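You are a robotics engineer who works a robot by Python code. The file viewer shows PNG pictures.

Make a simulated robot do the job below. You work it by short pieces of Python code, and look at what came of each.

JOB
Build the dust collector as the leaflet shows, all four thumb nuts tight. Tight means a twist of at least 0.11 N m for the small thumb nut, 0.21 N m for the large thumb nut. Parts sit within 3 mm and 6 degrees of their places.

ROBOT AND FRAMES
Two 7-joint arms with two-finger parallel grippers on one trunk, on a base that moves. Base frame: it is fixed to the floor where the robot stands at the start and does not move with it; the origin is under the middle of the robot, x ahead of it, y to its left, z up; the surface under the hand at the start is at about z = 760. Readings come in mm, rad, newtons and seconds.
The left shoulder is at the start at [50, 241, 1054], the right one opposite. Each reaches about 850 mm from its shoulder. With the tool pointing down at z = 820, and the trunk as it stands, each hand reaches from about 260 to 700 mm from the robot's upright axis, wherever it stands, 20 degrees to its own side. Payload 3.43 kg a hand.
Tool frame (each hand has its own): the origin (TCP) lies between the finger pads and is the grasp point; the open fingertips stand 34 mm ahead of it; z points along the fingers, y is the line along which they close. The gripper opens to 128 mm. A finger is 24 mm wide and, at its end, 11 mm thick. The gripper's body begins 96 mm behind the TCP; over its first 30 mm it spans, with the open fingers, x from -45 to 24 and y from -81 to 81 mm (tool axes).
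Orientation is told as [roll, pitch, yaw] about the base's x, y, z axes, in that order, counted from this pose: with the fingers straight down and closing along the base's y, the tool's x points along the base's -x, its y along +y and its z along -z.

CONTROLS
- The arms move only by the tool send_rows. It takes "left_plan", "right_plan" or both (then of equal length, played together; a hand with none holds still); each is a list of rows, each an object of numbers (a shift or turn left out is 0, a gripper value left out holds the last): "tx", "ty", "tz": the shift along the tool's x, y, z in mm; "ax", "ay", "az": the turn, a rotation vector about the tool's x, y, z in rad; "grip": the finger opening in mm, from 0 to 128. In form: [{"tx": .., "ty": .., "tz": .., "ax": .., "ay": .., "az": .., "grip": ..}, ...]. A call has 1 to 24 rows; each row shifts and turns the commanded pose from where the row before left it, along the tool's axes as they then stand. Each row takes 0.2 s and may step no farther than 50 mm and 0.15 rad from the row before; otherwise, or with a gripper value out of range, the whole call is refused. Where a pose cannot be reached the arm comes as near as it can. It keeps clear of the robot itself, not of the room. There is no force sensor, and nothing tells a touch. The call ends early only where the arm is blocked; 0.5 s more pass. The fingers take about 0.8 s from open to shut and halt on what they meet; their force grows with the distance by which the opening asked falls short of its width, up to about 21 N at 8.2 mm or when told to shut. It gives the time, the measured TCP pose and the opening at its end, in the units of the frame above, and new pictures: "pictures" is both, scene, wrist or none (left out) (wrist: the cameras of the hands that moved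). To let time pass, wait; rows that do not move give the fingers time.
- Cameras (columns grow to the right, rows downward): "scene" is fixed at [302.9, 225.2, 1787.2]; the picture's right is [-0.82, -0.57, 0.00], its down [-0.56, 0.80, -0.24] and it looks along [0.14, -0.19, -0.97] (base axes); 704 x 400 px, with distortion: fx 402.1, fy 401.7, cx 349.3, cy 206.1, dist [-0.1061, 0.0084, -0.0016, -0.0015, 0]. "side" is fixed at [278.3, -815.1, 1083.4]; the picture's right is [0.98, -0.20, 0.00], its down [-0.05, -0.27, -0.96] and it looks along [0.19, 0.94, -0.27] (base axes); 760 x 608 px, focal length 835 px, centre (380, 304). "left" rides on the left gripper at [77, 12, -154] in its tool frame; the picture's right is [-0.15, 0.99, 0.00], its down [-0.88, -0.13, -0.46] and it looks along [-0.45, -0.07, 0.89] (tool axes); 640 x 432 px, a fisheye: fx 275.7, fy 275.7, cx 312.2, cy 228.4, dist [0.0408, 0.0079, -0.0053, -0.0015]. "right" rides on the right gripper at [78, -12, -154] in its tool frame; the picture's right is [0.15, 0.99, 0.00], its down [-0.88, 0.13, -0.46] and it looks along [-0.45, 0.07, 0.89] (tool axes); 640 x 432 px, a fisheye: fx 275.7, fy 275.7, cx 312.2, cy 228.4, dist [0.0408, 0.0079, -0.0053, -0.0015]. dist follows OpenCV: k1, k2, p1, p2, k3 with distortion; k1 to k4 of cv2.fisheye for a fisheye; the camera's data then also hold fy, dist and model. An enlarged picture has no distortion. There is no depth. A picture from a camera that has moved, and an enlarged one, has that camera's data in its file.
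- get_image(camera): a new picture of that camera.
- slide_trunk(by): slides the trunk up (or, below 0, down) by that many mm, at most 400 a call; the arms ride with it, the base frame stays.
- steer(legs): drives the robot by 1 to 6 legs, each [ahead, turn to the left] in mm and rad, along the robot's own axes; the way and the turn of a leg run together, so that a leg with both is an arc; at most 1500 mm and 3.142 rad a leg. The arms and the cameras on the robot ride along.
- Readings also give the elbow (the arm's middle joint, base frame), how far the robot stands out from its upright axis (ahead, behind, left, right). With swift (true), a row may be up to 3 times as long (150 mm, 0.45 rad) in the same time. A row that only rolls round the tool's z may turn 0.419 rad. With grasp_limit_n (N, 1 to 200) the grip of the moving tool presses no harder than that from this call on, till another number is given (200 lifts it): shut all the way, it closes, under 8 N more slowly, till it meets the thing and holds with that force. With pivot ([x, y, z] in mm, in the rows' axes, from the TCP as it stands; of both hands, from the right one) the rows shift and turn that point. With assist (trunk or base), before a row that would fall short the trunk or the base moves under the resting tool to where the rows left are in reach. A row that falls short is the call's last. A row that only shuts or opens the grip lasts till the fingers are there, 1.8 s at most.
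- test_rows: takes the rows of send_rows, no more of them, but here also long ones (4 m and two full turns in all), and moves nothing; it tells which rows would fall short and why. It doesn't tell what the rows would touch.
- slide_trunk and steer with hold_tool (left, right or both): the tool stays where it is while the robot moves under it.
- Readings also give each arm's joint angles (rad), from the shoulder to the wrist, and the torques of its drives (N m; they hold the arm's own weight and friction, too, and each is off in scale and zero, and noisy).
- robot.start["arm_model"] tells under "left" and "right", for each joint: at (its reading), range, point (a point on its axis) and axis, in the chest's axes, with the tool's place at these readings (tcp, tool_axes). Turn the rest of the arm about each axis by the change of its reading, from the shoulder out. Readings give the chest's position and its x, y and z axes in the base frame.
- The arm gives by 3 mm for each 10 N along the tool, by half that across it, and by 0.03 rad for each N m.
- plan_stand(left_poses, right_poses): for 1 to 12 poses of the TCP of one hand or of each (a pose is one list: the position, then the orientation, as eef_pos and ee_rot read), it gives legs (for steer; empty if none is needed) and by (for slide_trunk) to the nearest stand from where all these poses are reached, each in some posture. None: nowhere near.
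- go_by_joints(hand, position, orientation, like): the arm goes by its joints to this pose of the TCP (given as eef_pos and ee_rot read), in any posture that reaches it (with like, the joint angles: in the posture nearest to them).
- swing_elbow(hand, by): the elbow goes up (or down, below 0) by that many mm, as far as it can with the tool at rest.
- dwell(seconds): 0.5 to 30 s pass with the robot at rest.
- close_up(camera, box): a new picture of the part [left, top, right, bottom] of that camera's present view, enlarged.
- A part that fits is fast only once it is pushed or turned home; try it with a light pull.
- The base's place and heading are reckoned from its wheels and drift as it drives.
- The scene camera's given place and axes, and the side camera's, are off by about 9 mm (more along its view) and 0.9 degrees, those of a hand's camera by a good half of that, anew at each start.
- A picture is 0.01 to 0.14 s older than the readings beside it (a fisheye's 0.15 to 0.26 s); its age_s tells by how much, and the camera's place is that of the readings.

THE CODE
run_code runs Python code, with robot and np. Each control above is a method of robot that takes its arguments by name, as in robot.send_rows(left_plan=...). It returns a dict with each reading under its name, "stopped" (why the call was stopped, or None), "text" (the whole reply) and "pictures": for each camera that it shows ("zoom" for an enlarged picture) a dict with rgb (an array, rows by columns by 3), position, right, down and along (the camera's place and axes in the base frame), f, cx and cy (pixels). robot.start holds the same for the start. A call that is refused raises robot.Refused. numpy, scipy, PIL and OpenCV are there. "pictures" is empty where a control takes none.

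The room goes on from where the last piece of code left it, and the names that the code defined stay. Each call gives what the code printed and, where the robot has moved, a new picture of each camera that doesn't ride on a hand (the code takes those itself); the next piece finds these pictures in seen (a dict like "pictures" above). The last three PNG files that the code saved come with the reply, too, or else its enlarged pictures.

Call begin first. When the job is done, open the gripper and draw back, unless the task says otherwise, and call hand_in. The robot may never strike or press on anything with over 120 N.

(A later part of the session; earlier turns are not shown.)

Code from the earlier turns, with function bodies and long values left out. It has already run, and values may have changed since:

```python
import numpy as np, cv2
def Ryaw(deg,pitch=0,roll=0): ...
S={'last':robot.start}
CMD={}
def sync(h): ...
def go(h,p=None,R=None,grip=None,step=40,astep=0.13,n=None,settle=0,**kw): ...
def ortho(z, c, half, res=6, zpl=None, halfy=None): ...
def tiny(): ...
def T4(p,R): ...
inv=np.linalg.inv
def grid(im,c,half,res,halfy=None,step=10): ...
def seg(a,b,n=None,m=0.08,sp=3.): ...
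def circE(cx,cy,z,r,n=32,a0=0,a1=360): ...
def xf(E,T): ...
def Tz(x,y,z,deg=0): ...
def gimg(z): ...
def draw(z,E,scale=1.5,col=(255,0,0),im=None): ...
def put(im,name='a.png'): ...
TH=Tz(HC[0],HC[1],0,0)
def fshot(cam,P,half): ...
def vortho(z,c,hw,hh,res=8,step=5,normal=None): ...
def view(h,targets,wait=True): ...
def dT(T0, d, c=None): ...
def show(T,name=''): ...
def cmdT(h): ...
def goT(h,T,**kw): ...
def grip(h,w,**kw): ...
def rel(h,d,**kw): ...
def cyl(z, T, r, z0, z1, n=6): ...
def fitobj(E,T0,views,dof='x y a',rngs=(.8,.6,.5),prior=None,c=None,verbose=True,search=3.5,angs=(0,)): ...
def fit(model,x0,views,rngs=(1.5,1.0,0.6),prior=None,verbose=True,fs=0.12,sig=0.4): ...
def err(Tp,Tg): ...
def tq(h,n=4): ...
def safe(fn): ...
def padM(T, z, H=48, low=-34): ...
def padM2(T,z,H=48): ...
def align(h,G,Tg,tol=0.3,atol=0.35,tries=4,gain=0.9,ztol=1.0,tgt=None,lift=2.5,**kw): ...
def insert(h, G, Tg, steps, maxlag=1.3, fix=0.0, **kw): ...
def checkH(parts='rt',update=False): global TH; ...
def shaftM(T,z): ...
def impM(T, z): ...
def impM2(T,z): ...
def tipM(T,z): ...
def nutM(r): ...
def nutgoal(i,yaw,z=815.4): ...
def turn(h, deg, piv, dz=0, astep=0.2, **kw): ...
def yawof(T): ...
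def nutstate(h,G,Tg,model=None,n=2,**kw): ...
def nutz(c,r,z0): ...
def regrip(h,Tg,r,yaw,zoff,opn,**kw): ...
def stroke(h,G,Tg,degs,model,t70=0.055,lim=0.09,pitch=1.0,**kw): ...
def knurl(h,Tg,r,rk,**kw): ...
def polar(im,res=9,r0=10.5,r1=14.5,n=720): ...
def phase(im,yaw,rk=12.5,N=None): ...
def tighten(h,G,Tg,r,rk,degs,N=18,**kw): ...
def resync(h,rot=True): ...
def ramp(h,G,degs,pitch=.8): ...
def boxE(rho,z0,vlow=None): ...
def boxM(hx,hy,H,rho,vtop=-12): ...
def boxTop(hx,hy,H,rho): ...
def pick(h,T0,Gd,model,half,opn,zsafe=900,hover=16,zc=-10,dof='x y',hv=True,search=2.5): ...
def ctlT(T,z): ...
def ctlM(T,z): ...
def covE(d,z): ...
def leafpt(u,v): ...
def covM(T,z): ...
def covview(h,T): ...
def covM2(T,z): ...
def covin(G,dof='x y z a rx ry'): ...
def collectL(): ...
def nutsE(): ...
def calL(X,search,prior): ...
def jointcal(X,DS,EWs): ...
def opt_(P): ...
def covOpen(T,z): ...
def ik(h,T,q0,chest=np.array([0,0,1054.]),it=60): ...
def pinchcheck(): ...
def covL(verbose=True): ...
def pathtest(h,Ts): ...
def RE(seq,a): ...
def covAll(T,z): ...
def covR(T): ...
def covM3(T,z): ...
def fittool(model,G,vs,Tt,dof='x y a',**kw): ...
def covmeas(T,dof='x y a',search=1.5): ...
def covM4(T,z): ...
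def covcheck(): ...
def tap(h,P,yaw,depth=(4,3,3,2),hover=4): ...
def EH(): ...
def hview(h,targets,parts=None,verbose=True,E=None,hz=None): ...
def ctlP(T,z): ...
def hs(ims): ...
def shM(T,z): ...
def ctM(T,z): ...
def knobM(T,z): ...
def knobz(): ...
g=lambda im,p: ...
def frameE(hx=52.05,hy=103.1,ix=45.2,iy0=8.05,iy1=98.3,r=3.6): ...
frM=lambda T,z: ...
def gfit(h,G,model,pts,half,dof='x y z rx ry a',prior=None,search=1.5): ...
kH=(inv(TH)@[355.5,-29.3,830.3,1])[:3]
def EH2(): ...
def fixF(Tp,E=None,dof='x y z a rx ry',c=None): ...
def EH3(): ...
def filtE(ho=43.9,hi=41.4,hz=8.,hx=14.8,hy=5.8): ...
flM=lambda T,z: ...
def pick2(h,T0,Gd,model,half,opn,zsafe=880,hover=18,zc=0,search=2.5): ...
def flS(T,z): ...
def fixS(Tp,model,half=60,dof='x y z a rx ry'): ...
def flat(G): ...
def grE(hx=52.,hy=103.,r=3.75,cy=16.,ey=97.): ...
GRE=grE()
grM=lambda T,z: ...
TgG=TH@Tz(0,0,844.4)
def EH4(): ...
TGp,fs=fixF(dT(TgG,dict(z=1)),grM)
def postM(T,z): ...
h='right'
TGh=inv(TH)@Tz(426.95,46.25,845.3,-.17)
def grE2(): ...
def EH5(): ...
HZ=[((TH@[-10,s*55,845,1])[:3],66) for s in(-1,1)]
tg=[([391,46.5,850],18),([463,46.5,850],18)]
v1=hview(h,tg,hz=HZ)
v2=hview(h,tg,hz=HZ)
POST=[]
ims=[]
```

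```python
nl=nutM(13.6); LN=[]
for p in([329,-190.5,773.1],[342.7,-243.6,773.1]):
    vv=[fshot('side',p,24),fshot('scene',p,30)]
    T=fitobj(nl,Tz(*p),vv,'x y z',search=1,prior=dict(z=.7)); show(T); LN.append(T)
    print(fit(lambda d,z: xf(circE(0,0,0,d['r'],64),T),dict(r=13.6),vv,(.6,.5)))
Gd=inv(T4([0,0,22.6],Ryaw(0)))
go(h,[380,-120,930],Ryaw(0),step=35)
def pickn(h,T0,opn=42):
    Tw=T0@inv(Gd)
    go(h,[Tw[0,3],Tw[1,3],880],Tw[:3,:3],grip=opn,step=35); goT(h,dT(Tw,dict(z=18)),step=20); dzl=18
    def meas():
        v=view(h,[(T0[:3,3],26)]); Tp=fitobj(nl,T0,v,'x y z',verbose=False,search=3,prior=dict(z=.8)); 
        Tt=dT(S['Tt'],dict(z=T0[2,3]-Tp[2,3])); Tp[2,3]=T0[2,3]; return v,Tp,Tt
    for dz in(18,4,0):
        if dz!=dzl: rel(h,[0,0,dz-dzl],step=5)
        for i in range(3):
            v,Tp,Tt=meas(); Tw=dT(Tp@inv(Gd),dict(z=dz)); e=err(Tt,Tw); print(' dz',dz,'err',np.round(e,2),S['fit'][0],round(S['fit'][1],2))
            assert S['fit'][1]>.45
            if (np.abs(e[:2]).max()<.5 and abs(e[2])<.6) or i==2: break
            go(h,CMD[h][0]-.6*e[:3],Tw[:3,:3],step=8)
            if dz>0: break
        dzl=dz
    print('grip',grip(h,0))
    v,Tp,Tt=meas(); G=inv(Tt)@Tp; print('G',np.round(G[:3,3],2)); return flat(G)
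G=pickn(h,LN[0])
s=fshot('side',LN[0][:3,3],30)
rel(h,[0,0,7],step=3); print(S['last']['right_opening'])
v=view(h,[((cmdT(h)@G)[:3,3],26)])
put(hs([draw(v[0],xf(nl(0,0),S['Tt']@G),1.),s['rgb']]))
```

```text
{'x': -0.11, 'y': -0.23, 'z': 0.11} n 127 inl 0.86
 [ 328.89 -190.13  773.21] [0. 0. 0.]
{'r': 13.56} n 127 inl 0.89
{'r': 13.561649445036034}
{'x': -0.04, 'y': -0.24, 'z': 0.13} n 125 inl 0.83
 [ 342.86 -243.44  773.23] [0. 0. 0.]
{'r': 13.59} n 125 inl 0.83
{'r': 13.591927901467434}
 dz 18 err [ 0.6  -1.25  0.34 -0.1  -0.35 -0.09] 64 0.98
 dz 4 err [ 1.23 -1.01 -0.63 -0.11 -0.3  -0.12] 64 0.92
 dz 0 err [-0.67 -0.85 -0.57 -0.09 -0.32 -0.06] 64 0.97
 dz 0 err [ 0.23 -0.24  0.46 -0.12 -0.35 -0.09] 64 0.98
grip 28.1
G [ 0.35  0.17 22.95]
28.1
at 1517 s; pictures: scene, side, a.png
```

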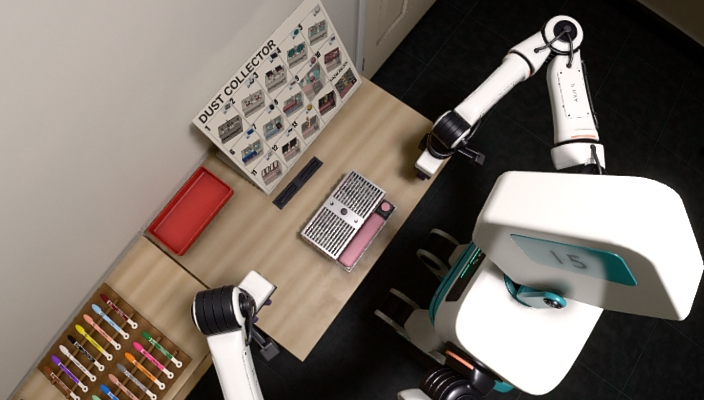

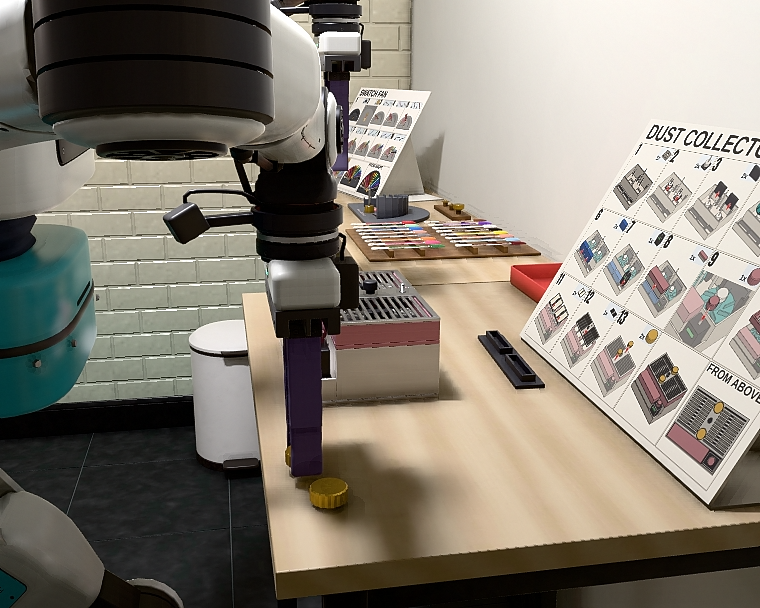

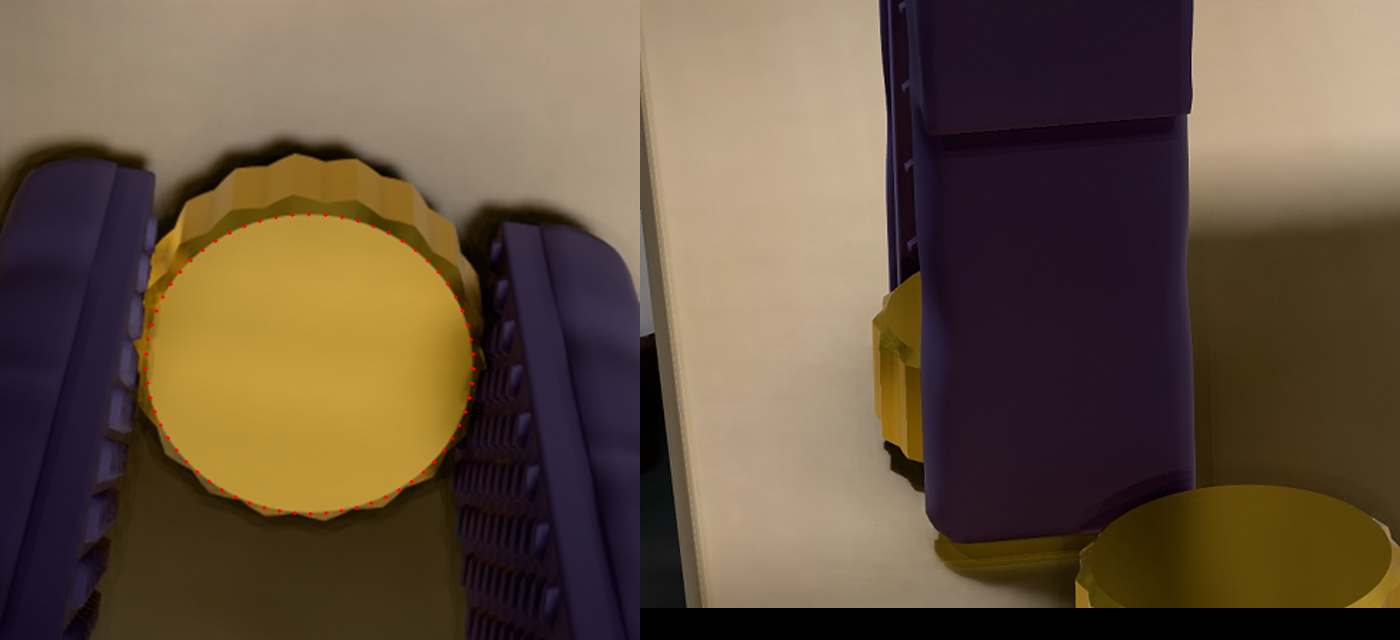

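```python
go(h,[CMD[h][0][0],CMD[h][0][1],925],step=15)
YA=46
def NT(k,z,yaw): return Tz(POST[k][0],POST[k][1],z,yaw)
for k in(0,1): print(pathtest(h,[NT(k,900,0)@inv(G),NT(k,880,YA)@inv(G),NT(k,859.3,YA)@inv(G),NT(k,859.3,-YA)@inv(G)]))
k=1
goT(h,NT(k,900,YA)@inv(G),step=22,astep=.08); goT(h,NT(k,880,YA)@inv(G),step=8)
v=hview(h,[([463,46.7,880],26)],hz=HZ); resync(h)
Tp=S['Tt']@G; s=fshot('side',[463,46.7,870],26)
Tn=fitobj(nl,Tp,[v[0],s],'x y z rx ry',search=1.5,prior=dict(z=1,rx=1,ry=1.5)); print(np.round(err(Tn,NT(k,859.3,YA)),2))
put(hs([draw(v[0],xf(nl(0,0),Tn),1.),draw(s,np.vstack([xf(nl(0,0),Tn),xf(postM(Tz(*POST[k]),s),Tz(*POST[k]))]),1.)]))
```

```text
every row is in reach
every row is in reach
tool [463.96  47.21 901.33] [-0.43  0.14 45.75]
  reading err [-0.16  0.34  0.46] cmd err [-0.38 -0.34  1.62] (162, 0.7037037037037037)
{'x': 0.16, 'y': 0.08, 'z': -0.17, 'rx': 0.02, 'ry': 0.03} n 16 inl 0.62
[-0.27 -1.24 18.91 -0.38 -0.18 -0.16]
at 1524 s; pictures: scene, side, a.png
```

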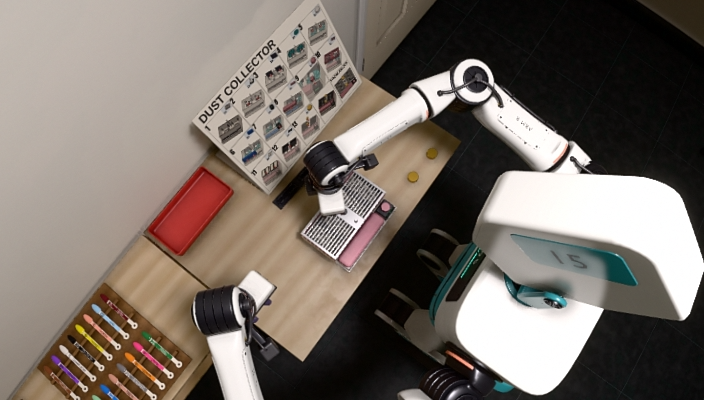

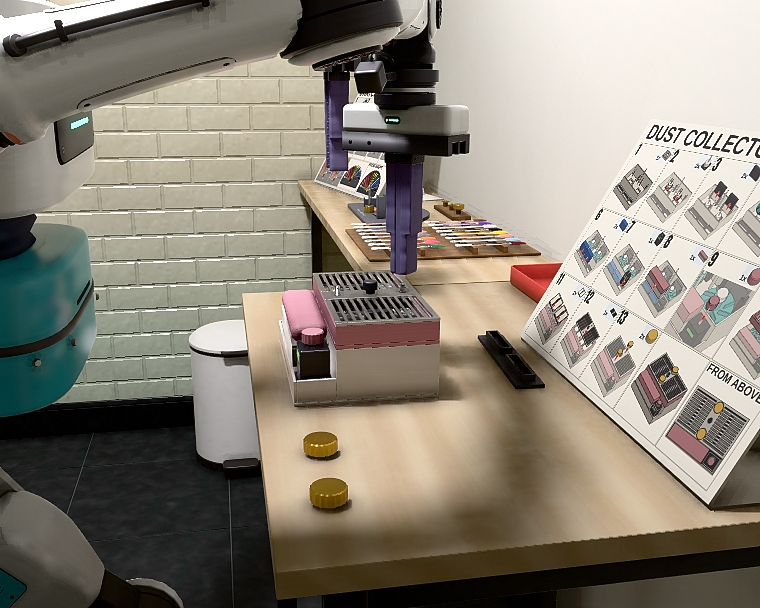

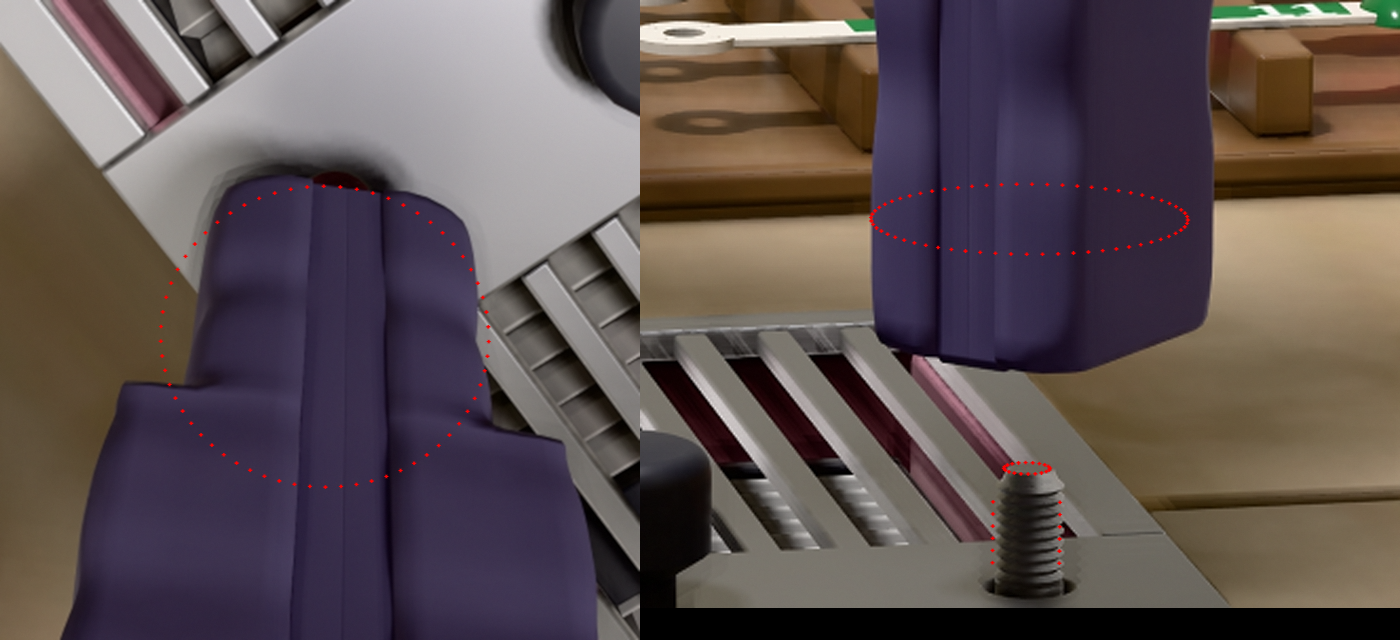

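```python
print(S['last']['right_opening'])
go(h,[440,0,950],Ryaw(20),grip=44,step=30)
go(h,[400,-160,930],Ryaw(0),step=30)
p=np.array([352,-158,770.])
s=fshot('side',p,40); v=view(h,[(p,45)])
put(hs([v[0]['rgb'],s['rgb']]),'a.png')
put(grid(ortho(v[0],[352,-158,773.1],35,8),[352,-158,773.1],35,8,step=5),'b.png')
```

```text
0.2
at 1527 s; pictures: scene, side, a.png, b.png
```

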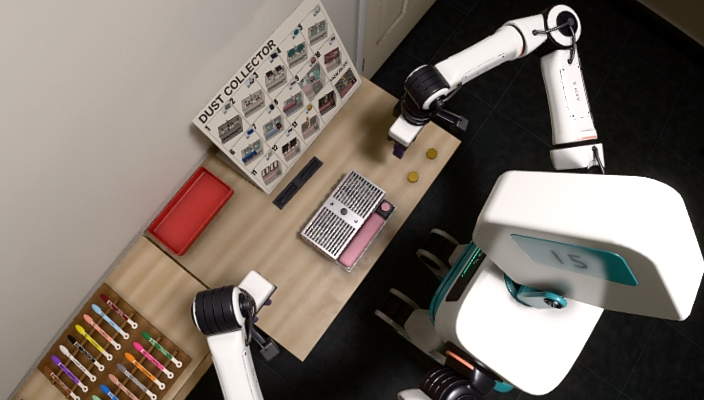

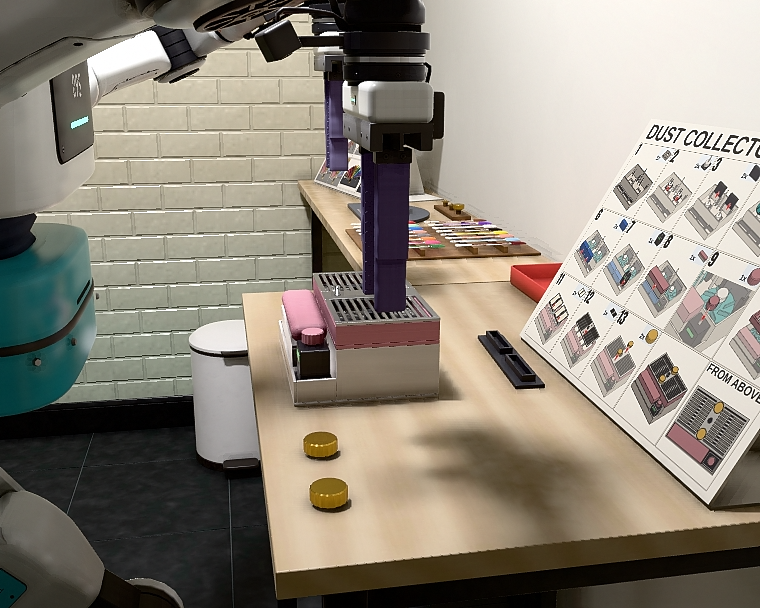

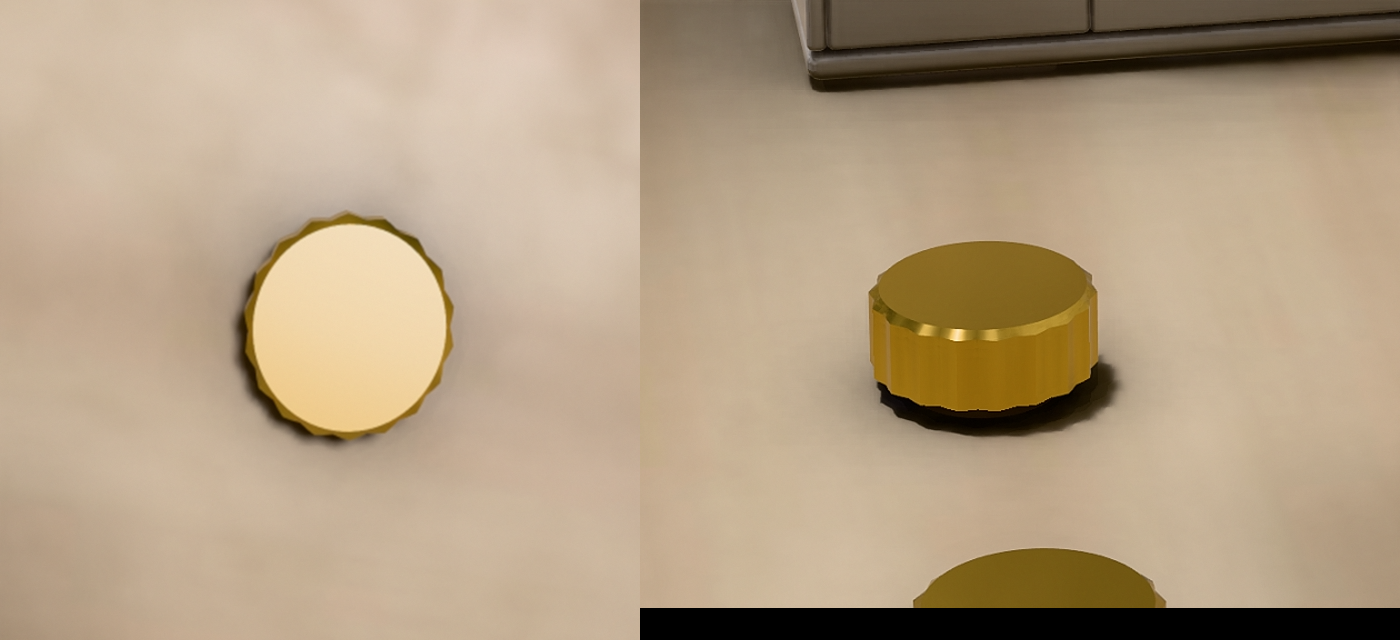

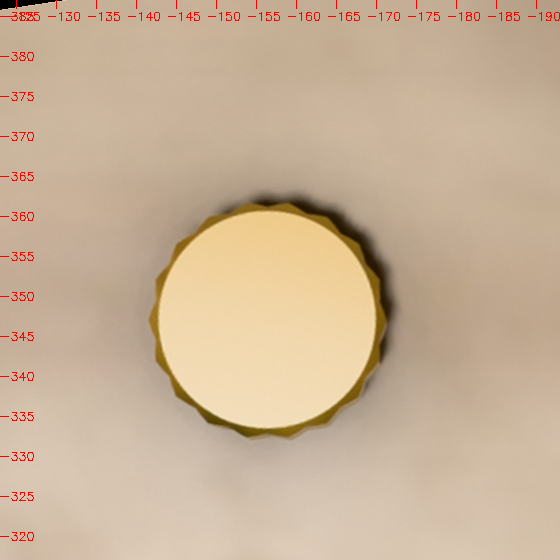

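```python
p=[347.2,-156.5,773.2]
T=fitobj(nl,Tz(*p),[fshot('side',p,24),fshot('scene',p,30)],'x y z',search=1,prior=dict(z=.7)); show(T); LN[0]=T
Gd=inv(T4([0,0,22.2],Ryaw(0)))
G=pickn(h,LN[0])
def gn(G,tag=''):
    v=view(h,[((cmdT(h)@G)[:3,3],26)]); o=S['last'][h+'_opening']
    Tp=fitobj(nl,S['Tt']@G,v,'x y z rx ry',search=2,verbose=False,prior=dict(z=2,rx=3,ry=3)); Gn=inv(S['Tt'])@Tp
    print(tag,'open',o,'G',np.round(Gn[:3,3],2),'tilt',np.round(err(Tp,S['Tt']@G)[3:5],1),S['fit']); return v[0]
rel(h,[0,0,6],step=3); z0=gn(G,'lift')
robot.dwell(seconds=3); gn(G,'wait')
rel(h,[50,10,0],step=12); gn(G,'slow')
go(h,CMD[h][0]+[30,-10,0],Ryaw(46),step=22,astep=.08); gn(G,'turn')
rel(h,[-50,0,0],step=25); z1=gn(G,'fast')
s=fshot('side',(cmdT(h)@G)[:3,3],30)
put(hs([z1['rgb'],s['rgb']]))
```

```text
{'x': -0.08, 'y': -0.1, 'z': -0.01} n 123 inl 0.85
 [ 346.72 -156.8   773.19] [0. 0. 0.]
 dz 18 err [ 0.47 -0.76 -1.03  0.17 -0.07  0.19] 64 0.98
 dz 4 err [ 0.43 -0.66 -0.8   0.16  0.03  0.26] 64 0.98
 dz 0 err [ 0.06 -0.31 -0.15  0.13 -0.02  0.21] 64 1.0
grip 27.7
G [-0.02  0.17 21.99]
lift open 27.7 G [-0.13  0.15 22.33] tilt [-0.2 -0.1] (63, 0.9206349206349206)
wait open 27.7 G [-0.15  0.13 22.42] tilt [-0.3 -0. ] (63, 0.9365079365079365)
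slow open 27.7 G [-0.12  0.14 22.27] tilt [-0.3 -0. ] (64, 0.953125)
turn open 27.7 G [-0.16  0.16 22.16] tilt [ 0.9 -0.8] (64, 0.78125)
fast open 27.7 G [-0.16  0.15 22.19] tilt [ 1.  -0.6] (61, 0.7704918032786885)
at 1547 s; pictures: scene, side, a.png
```

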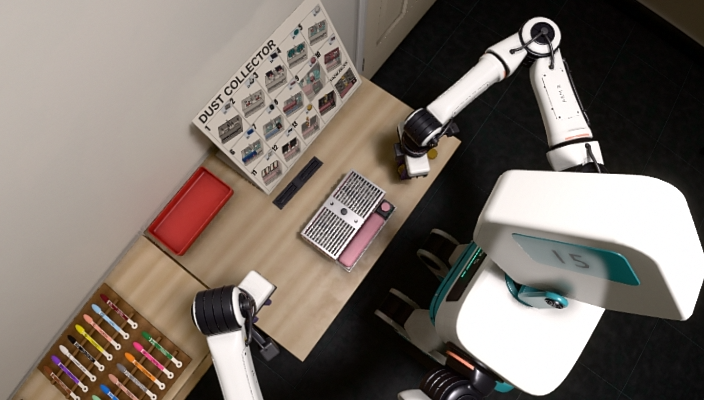

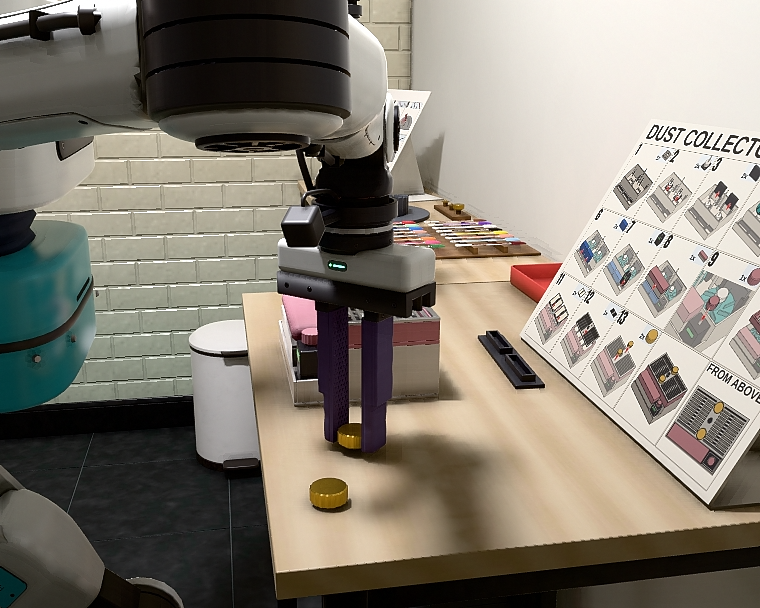

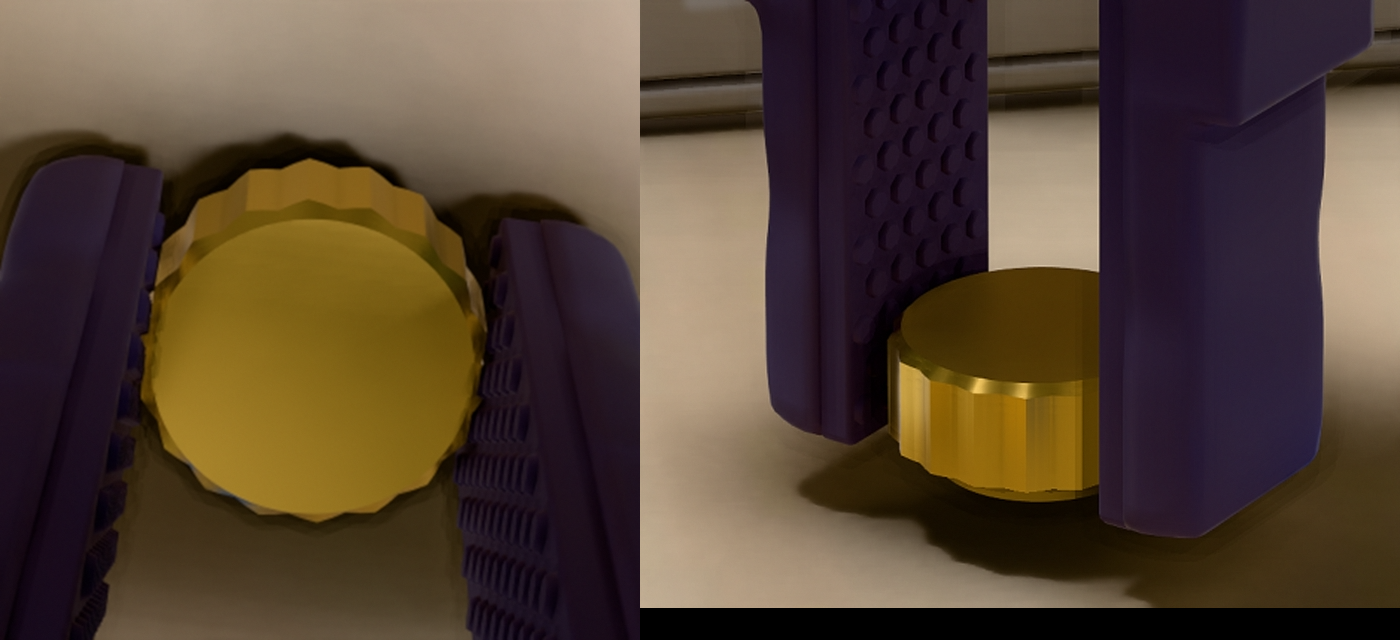

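```python
G=inv(T4([0,0,0],Ryaw(0))); G[:3,3]=[-.15,.15,22.25]
def carry(k,G):
    z=CMD[h][0][2]
    go(h,[POST[k][0],-105,z],Ryaw(YA),step=15,astep=.08); gn(G,'low'); assert S['last'][h+'_opening']>25
    go(h,[POST[k][0],-105,850],step=8); gn(G,'mid'); assert S['last'][h+'_opening']>25
    go(h,[POST[k][0],-105,905],step=8); gn(G,'up'); assert S['last'][h+'_opening']>25
    go(h,[POST[k][0],-30,905],step=8); gn(G,'over'); assert S['last'][h+'_opening']>25
    goT(h,NT(k,881,YA)@inv(G),step=8); gn(G,'there'); assert S['last'][h+'_opening']>25
k=1; carry(k,G)
v=hview(h,[([463,46.7,880],26)],hz=HZ); resync(h)
Tp=S['Tt']@G; s=fshot('side',[463,46.7,870],26)
Tn=fitobj(nl,Tp,[v[0],s],'x y z rx ry',search=1.5,prior=dict(z=1,rx=1,ry=1.5)); print(np.round(err(Tn,NT(k,859.3,YA)),2))
put(hs([draw(v[0],xf(nl(0,0),Tn),1.),draw(s,np.vstack([xf(nl(0,0),Tn),xf(postM(Tz(*POST[k]),s),Tz(*POST[k]))]),1.)]))
```

```text
low open 27.7 G [-0.19  0.13 22.47] tilt [ 0.1 -0.5] (63, 0.8253968253968254)
mid open 27.7 G [-0.05  0.16 22.1 ] tilt [-0.2  0. ] (64, 0.984375)
up open 27.7 G [-0.19  0.14 22.37] tilt [ 0.6 -0.7] (64, 0.875)
over open 27.7 G [-0.11  0.15 22.31] tilt [-0.  -0.1] (64, 0.9375)
there open 27.7 G [-0.11  0.15 22.32] tilt [-0.3 -0. ] (64, 0.984375)
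tool [463.87  45.9  901.91] [ 0.29 -0.19 45.99]
  reading err [-0.21 -0.07 -0.03] cmd err [-0.65  0.62  1.34] (157, 0.7898089171974523)
{'x': 0.16, 'y': 0.18, 'z': -0.4, 'rx': 0.4, 'ry': -0.41} n 100 inl 0.9
[ 0.67 -0.41 19.97  0.74 -0.33 -0.  ]
at 1560 s; pictures: scene, side, a.png
```

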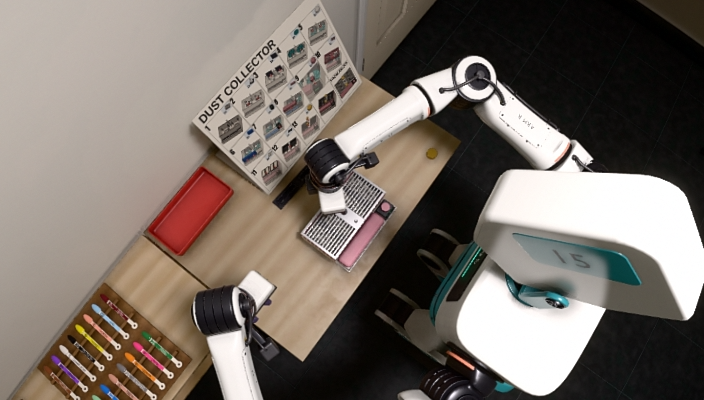

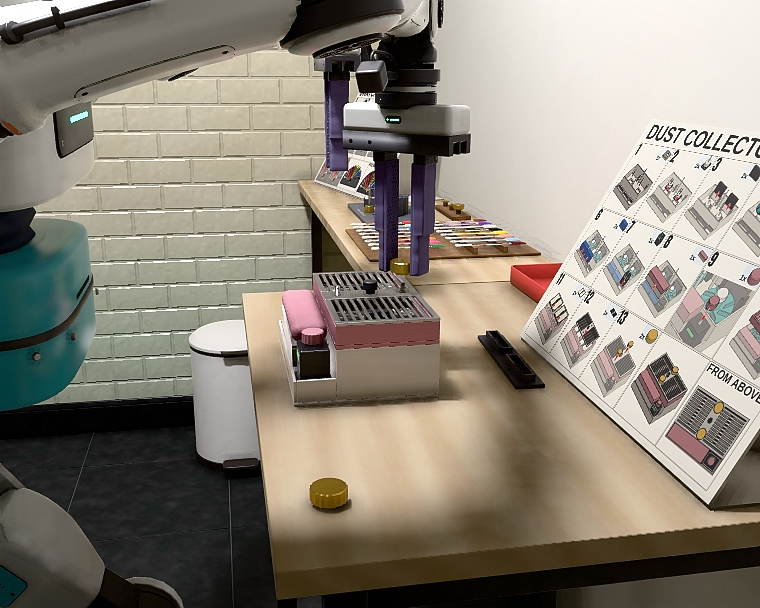

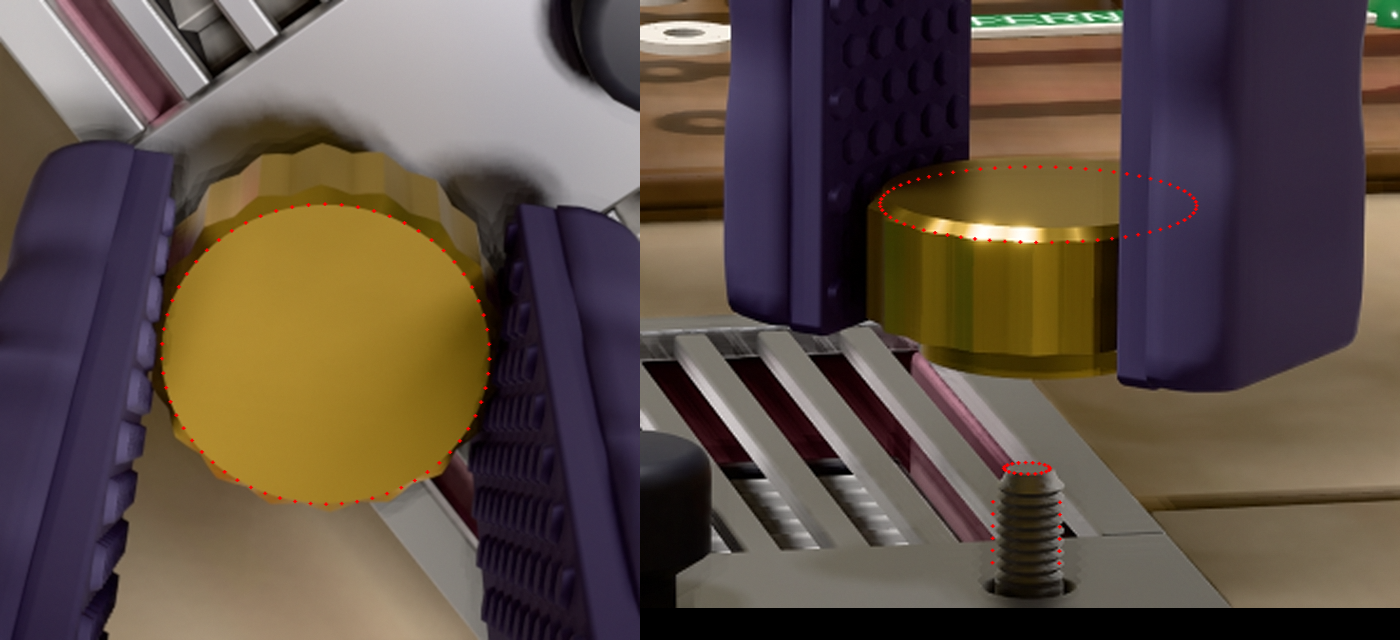

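```python
Tg=NT(k,859.3,YA)
rel(h,[-.4,.3,-5],step=3)
v,e=align(h,G,dT(Tg,dict(z=14)),tol=.3,atol=.45,tries=3,gain=.5,hz=HZ,ztol=1.3)
e,c=insert(h,G,Tg,[2.5,2,2,2,1.5,1.5,1.5,1.5],maxlag=1.6,fix=.3,hz=HZ)
s=fshot('side',[463,46.7,856],24); Tp=S['Tt']@G
put(draw(s,xf(nl(0,0),Tp),1.))
```

```text
err [ 0.09  0.36  2.26  0.3   0.09 -0.02] 148 0.78
 err [ 0.41  0.09 -0.11 -0.13 -0.19  0.06] 146 0.84
 err [ 0.1  -0.42 -0.27 -0.13 -0.19  0.06] 146 0.8
 err [ 0.02 -0.06 -0.11 -0.13 -0.2   0.06] 148 0.8
err [-0.73 -0.6  11.52 -0.18 -0.25  0.03] lag 0.14 F [-0.2 -0.4  0.9] open 27.7 0.78
err [ 0.18 -0.01  9.99 -0.2  -0.17  0.04] lag 0.6 F [0.5 1.6 0.2] open 27.7 0.81
err [ 0.25 -0.02  8.18 -0.09 -0.19  0.03] lag 0.8 F [-0.2  0.3 -0.1] open 27.7 0.83
err [ 0.22  0.05  6.14 -0.17 -0.25  0.  ] lag 0.76 F [-1.4 -0.9 -0.4] open 27.7 0.77
err [ 0.36  0.09  4.38 -0.17 -0.18  0.02] lag 0.49 F [-0.3 -0.3  0.2] open 27.7 0.76
err [ 0.14  0.25  3.73 -0.03 -0.28  0.05] lag 1.34 F [-3.  -2.6  3.2] open 28.0 0.81
err [ 0.06  0.21  3.77 -0.03 -0.28  0.  ] lag 2.88 F [ 1.6 -0.1  5.7] open 28.0 0.77
contact
at 1579 s; pictures: scene, side, a.png
```

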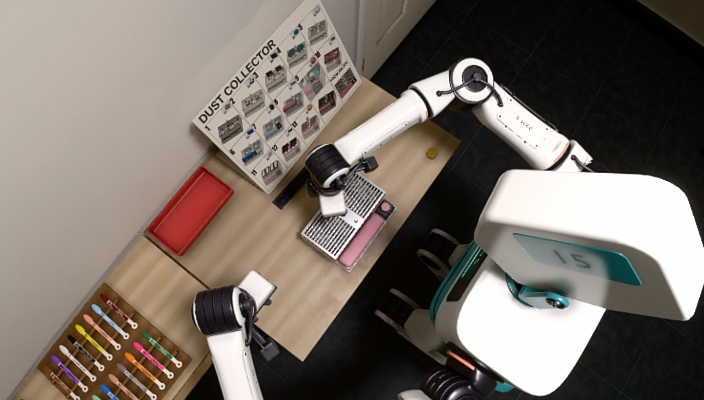

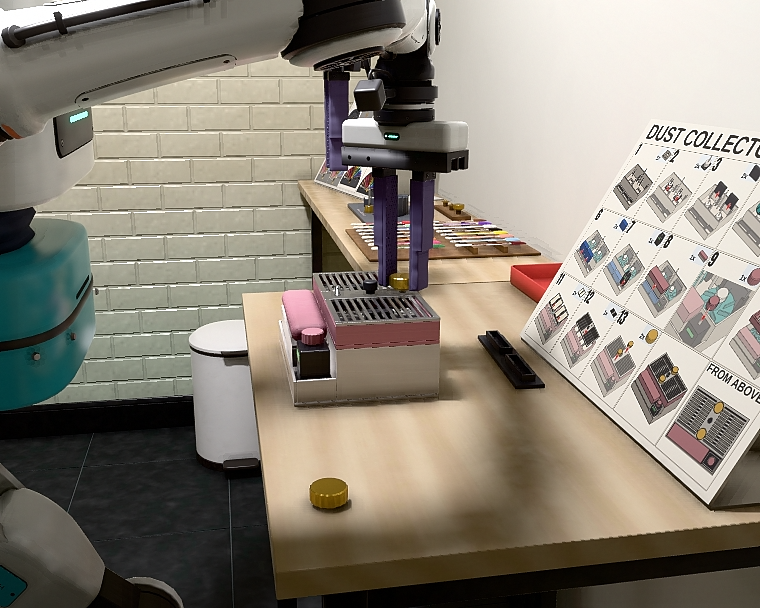

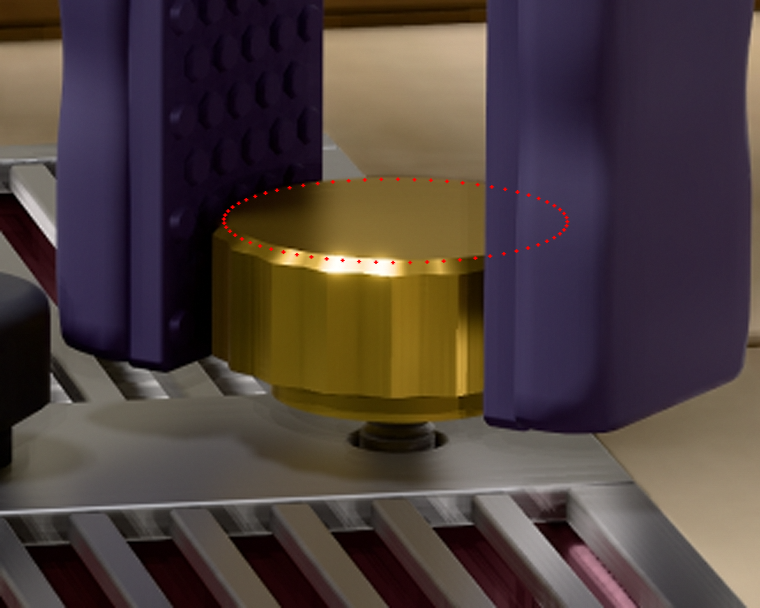

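```python
S['cyaw']=YA
def nz(k,z0):
    c=POST[k]; sz=fshot('side',[c[0],c[1],z0-5],22)
    best=None
    for dz in(-.6,0,.6):
        T=fitobj(nl,Tz(c[0],c[1],z0+dz),[sz],'x z',search=0,rngs=(.7,.5,.4),verbose=False); sc=S['fit'][0]*S['fit'][1]
        if best is None or sc>best[0]: best=(sc,T,S['fit'])
    return round(best[1][2,3],2),best[2],sz
print(nz(k,863.3)[:2])
o=ramp(h,G,[23,23,23,23],pitch=1.)
nutstate(h,G,Tg,nl,hz=HZ); print(nz(k,863.1)[:2])
v=hview(h,[([445,46.7,855],45)],hz=HZ,verbose=False); s=fshot('side',[455,46.7,856],32)
put(hs([v[0]['rgb'],s['rgb']]))
```

```text
(np.float64(863.32), (40, 1.0))
23:0.05/28.0 0:0.16/28.0 -23:0.12/28.0 -46:0.15/28.0
yaw -45.5 err [0.19 0.19 3.55] lag [0.15 0.56 3.51] yawlag 0.46 t7 0.055 q7 -1.126 open 28.0 seen dxy [-0.1   0.04] 0.98
(np.float64(863.05), (31, 0.8709677419354839))
at 1585 s; pictures: scene, side, a.png
```

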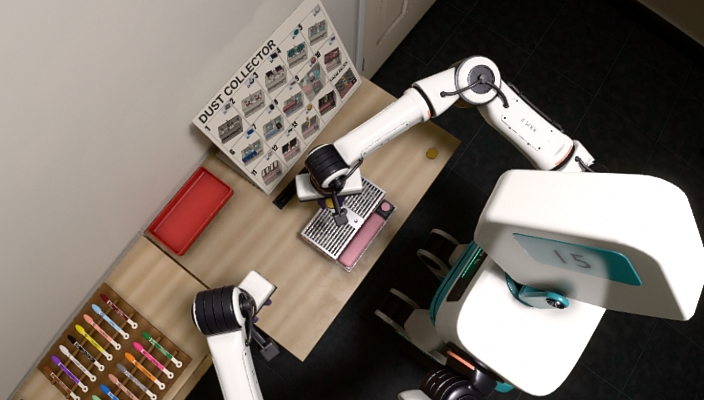

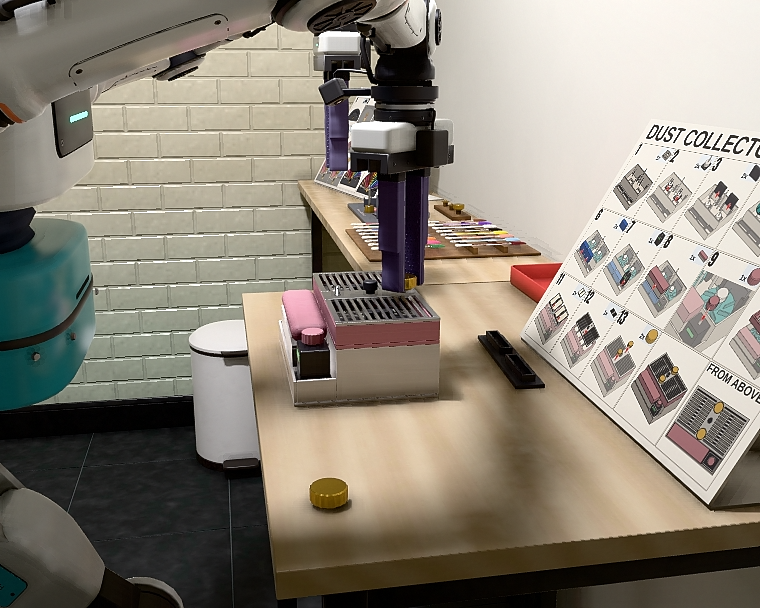

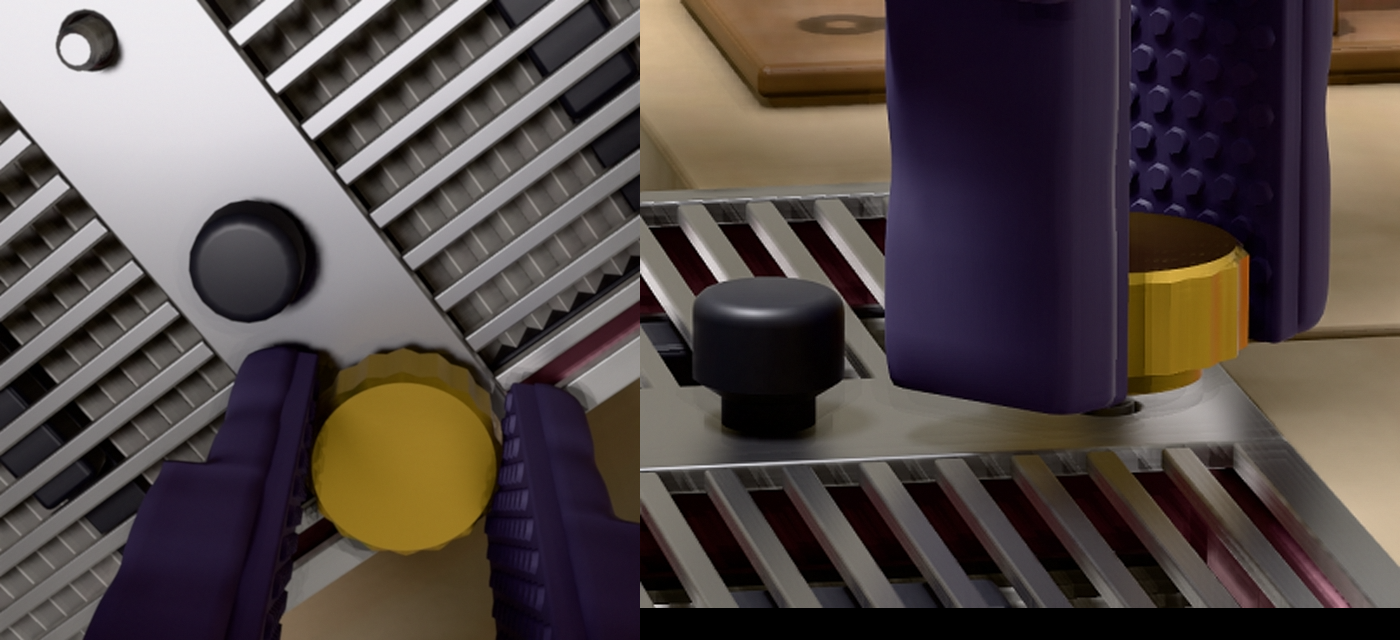

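```python
ZN=863.05; TOT=92
def regr(k,zn,zoff=22.6):
    Tg=Tz(POST[k][0],POST[k][1],zn)
    grip(h,36); turn(h,S['cyaw']-YA,[0,0,0]); S['cyaw']=YA
    for i in range(3):
        v=hview(h,[(Tg[:3,3],24)],verbose=False,hz=HZ); Tn=fitobj(nl,Tg,v[:1],'x y z',search=2,verbose=False,prior=dict(z=1)); e=S['Tt'][:3,3]-Tn[:3,3]-[0,0,zoff]
        if (np.abs(e[:2]).max()<0.45 and abs(e[2])<.8) or i==2: break
        rel(h,-0.55*e+[0,0,1.5],n=1); rel(h,[0,0,-1.5],n=1)
    G=inv(S['Tt'])@Tz(*Tn[:3,3],YA); G[1,3]=0
    o=grip(h,0); print(' centre',np.round(e,2),'nut',np.round(err(Tn,Tg)[:2],2),'grip',o,end=' | '); return G
rel(h,[0,0,2.8],n=2)
for i in range(6):
    G=regr(k,ZN); z,f,sz=nz(k,ZN); print('z',z,f[0],round(f[1],2),end=' | ')
    o=ramp(h,G,[46,46],pitch=1.); ZN-=.255; TOT+=92
    if min(x[1] for x in o)>.2: break
nutstate(h,G,Tz(*POST[k][:2],ZN),nl,hz=HZ); z,f,sz=nz(k,ZN); print(z,f,ZN); put(sz['rgb'])
```

```text
centre [-0.03 -0.41 -0.22] nut [0.1  0.16] grip 27.8 | z 863.07 38 0.97 | 0:0.07/27.8 -46:-0.02/27.8
 centre [ 0.22 -0.12 -0.37] nut [0.08 0.11] grip 27.7 | z 862.8 39 0.95 | 0:0.05/27.6 -46:0.14/27.6
 centre [ 0.58 -0.17  0.08] nut [0.05 0.2 ] grip 27.5 | z 862.54 36 0.97 | 0:0.15/27.4 -46:0.03/27.4
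 centre [0.29 0.16 0.21] nut [0.05 0.06] grip 27.5 | z 862.29 40 0.97 | 0:0.04/27.5 -46:0.06/27.5
 centre [-0.17 -0.52 -0.17] nut [0.07 0.12] grip 27.3 | z 862.02 42 0.93 | 0:0.13/27.3 -46:0.10/27.3
 centre [0.23 0.05 0.38] nut [0.13 0.18] grip 27.2 | z 861.77 35 1.0 | 0:0.12/27.2 -46:0.10/27.2
yaw -46.0 err [ 0.04  0.16 -0.26] lag [0.32 1.25 2.72] yawlag 0.05 t7 0.11 q7 -1.117 open 27.2 seen dxy [0.11 0.04] 0.97
861.52 (30, 0.9333333333333333) 861.52
at 1648 s; pictures: scene, side, a.png
```

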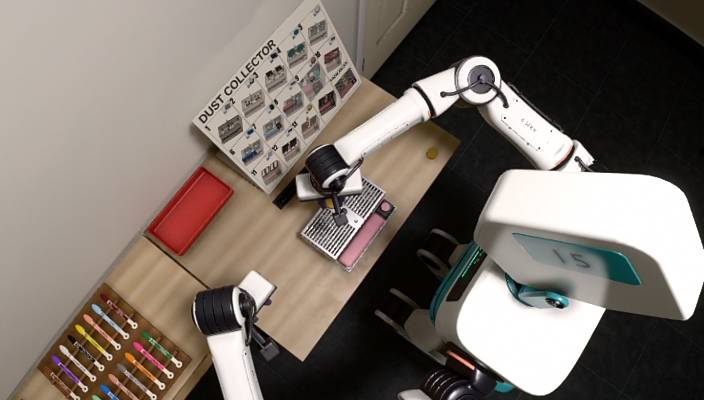

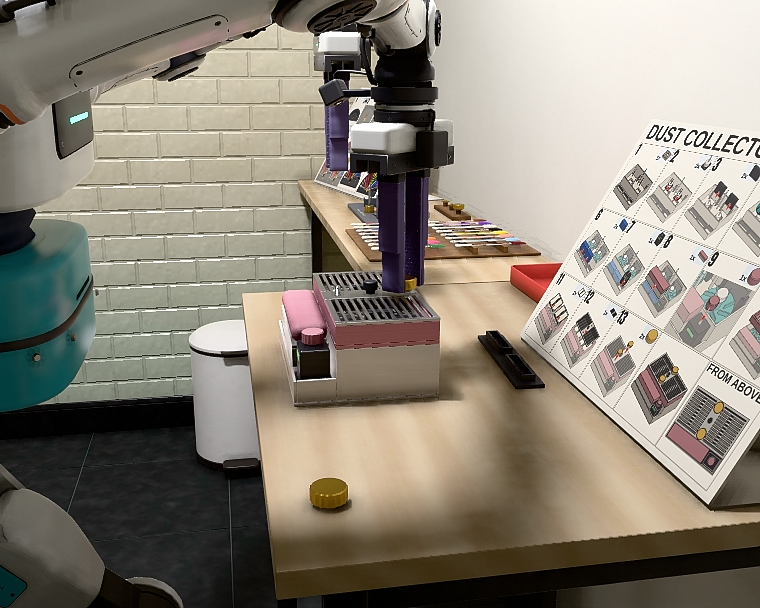

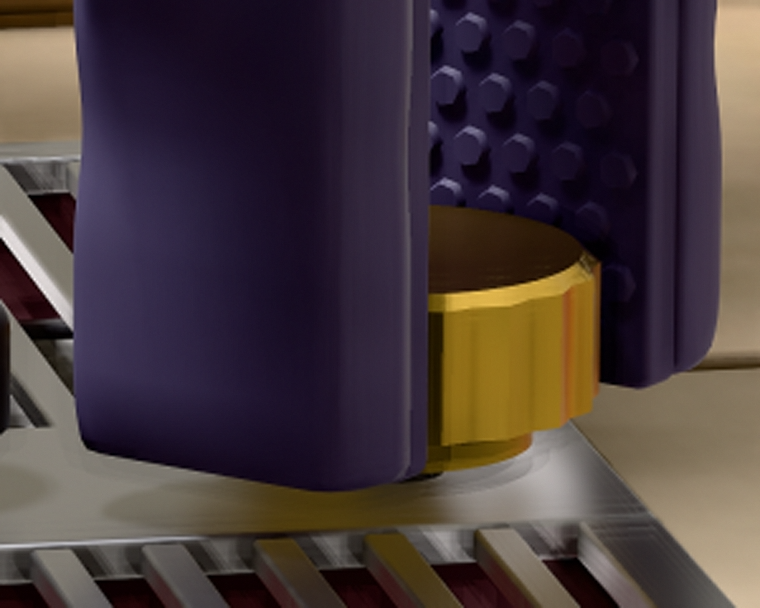

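```python
for i in range(7):
    G=regr(k,ZN); z,f,sz=nz(k,ZN); print('z',z,f[0],round(f[1],2),end=' | ')
    o=ramp(h,G,[46,46],pitch=1.); ZN-=.255; TOT+=92
    if o[-1][1]>.19 and tq(h,3)[6]>.13: break
nutstate(h,G,Tz(*POST[k][:2],ZN),nl,hz=HZ); z,f,sz=nz(k,ZN); print(z,f,ZN); put(sz['rgb'])
```

```text
centre [-0.04  0.16  0.05] nut [0.09 0.14] grip 27.1 | z 861.52 39 1.0 | 0:0.12/27.1 -46:0.10/27.1
 centre [ 0.36 -0.35 -0.22] nut [0.06 0.15] grip 27.4 | z 861.26 35 0.97 | 0:0.05/27.4 -46:0.07/27.4
 centre [0.12 0.12 0.31] nut [0.11 0.13] grip 27.5 | z 861.0 36 1.0 | 0:-0.03/27.4 -46:0.16/27.4
 centre [-0.31 -0.05  0.11] nut [0.03 0.11] grip 27.4 | z 860.74 40 0.97 | 0:-0.01/27.4 -46:0.07/27.4
 centre [0.03 0.62 0.69] nut [0.07 0.12] grip 27.6 | z 860.49 39 0.97 | 0:0.10/27.6 -46:0.07/27.5
 centre [-0.25 -0.7   0.18] nut [0.08 0.17] grip 27.9 | z 860.24 38 1.0 | 0:0.13/27.6 -46:0.10/27.2
 centre [-0.16  0.39  0.08] nut [0.09 0.13] grip 27.6 | z 859.99 39 1.0 | 0:0.13/27.6 -46:0.18/27.6
yaw -46.1 err [ 0.04  0.19 -0.15] lag [0.7  0.69 4.19] yawlag -0.04 t7 0.04 q7 -1.108 open 27.6 seen dxy [0.08 0.01] 0.95
859.76 (29, 0.9655172413793104) 859.735
at 1715 s; pictures: scene, side, a.png
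```

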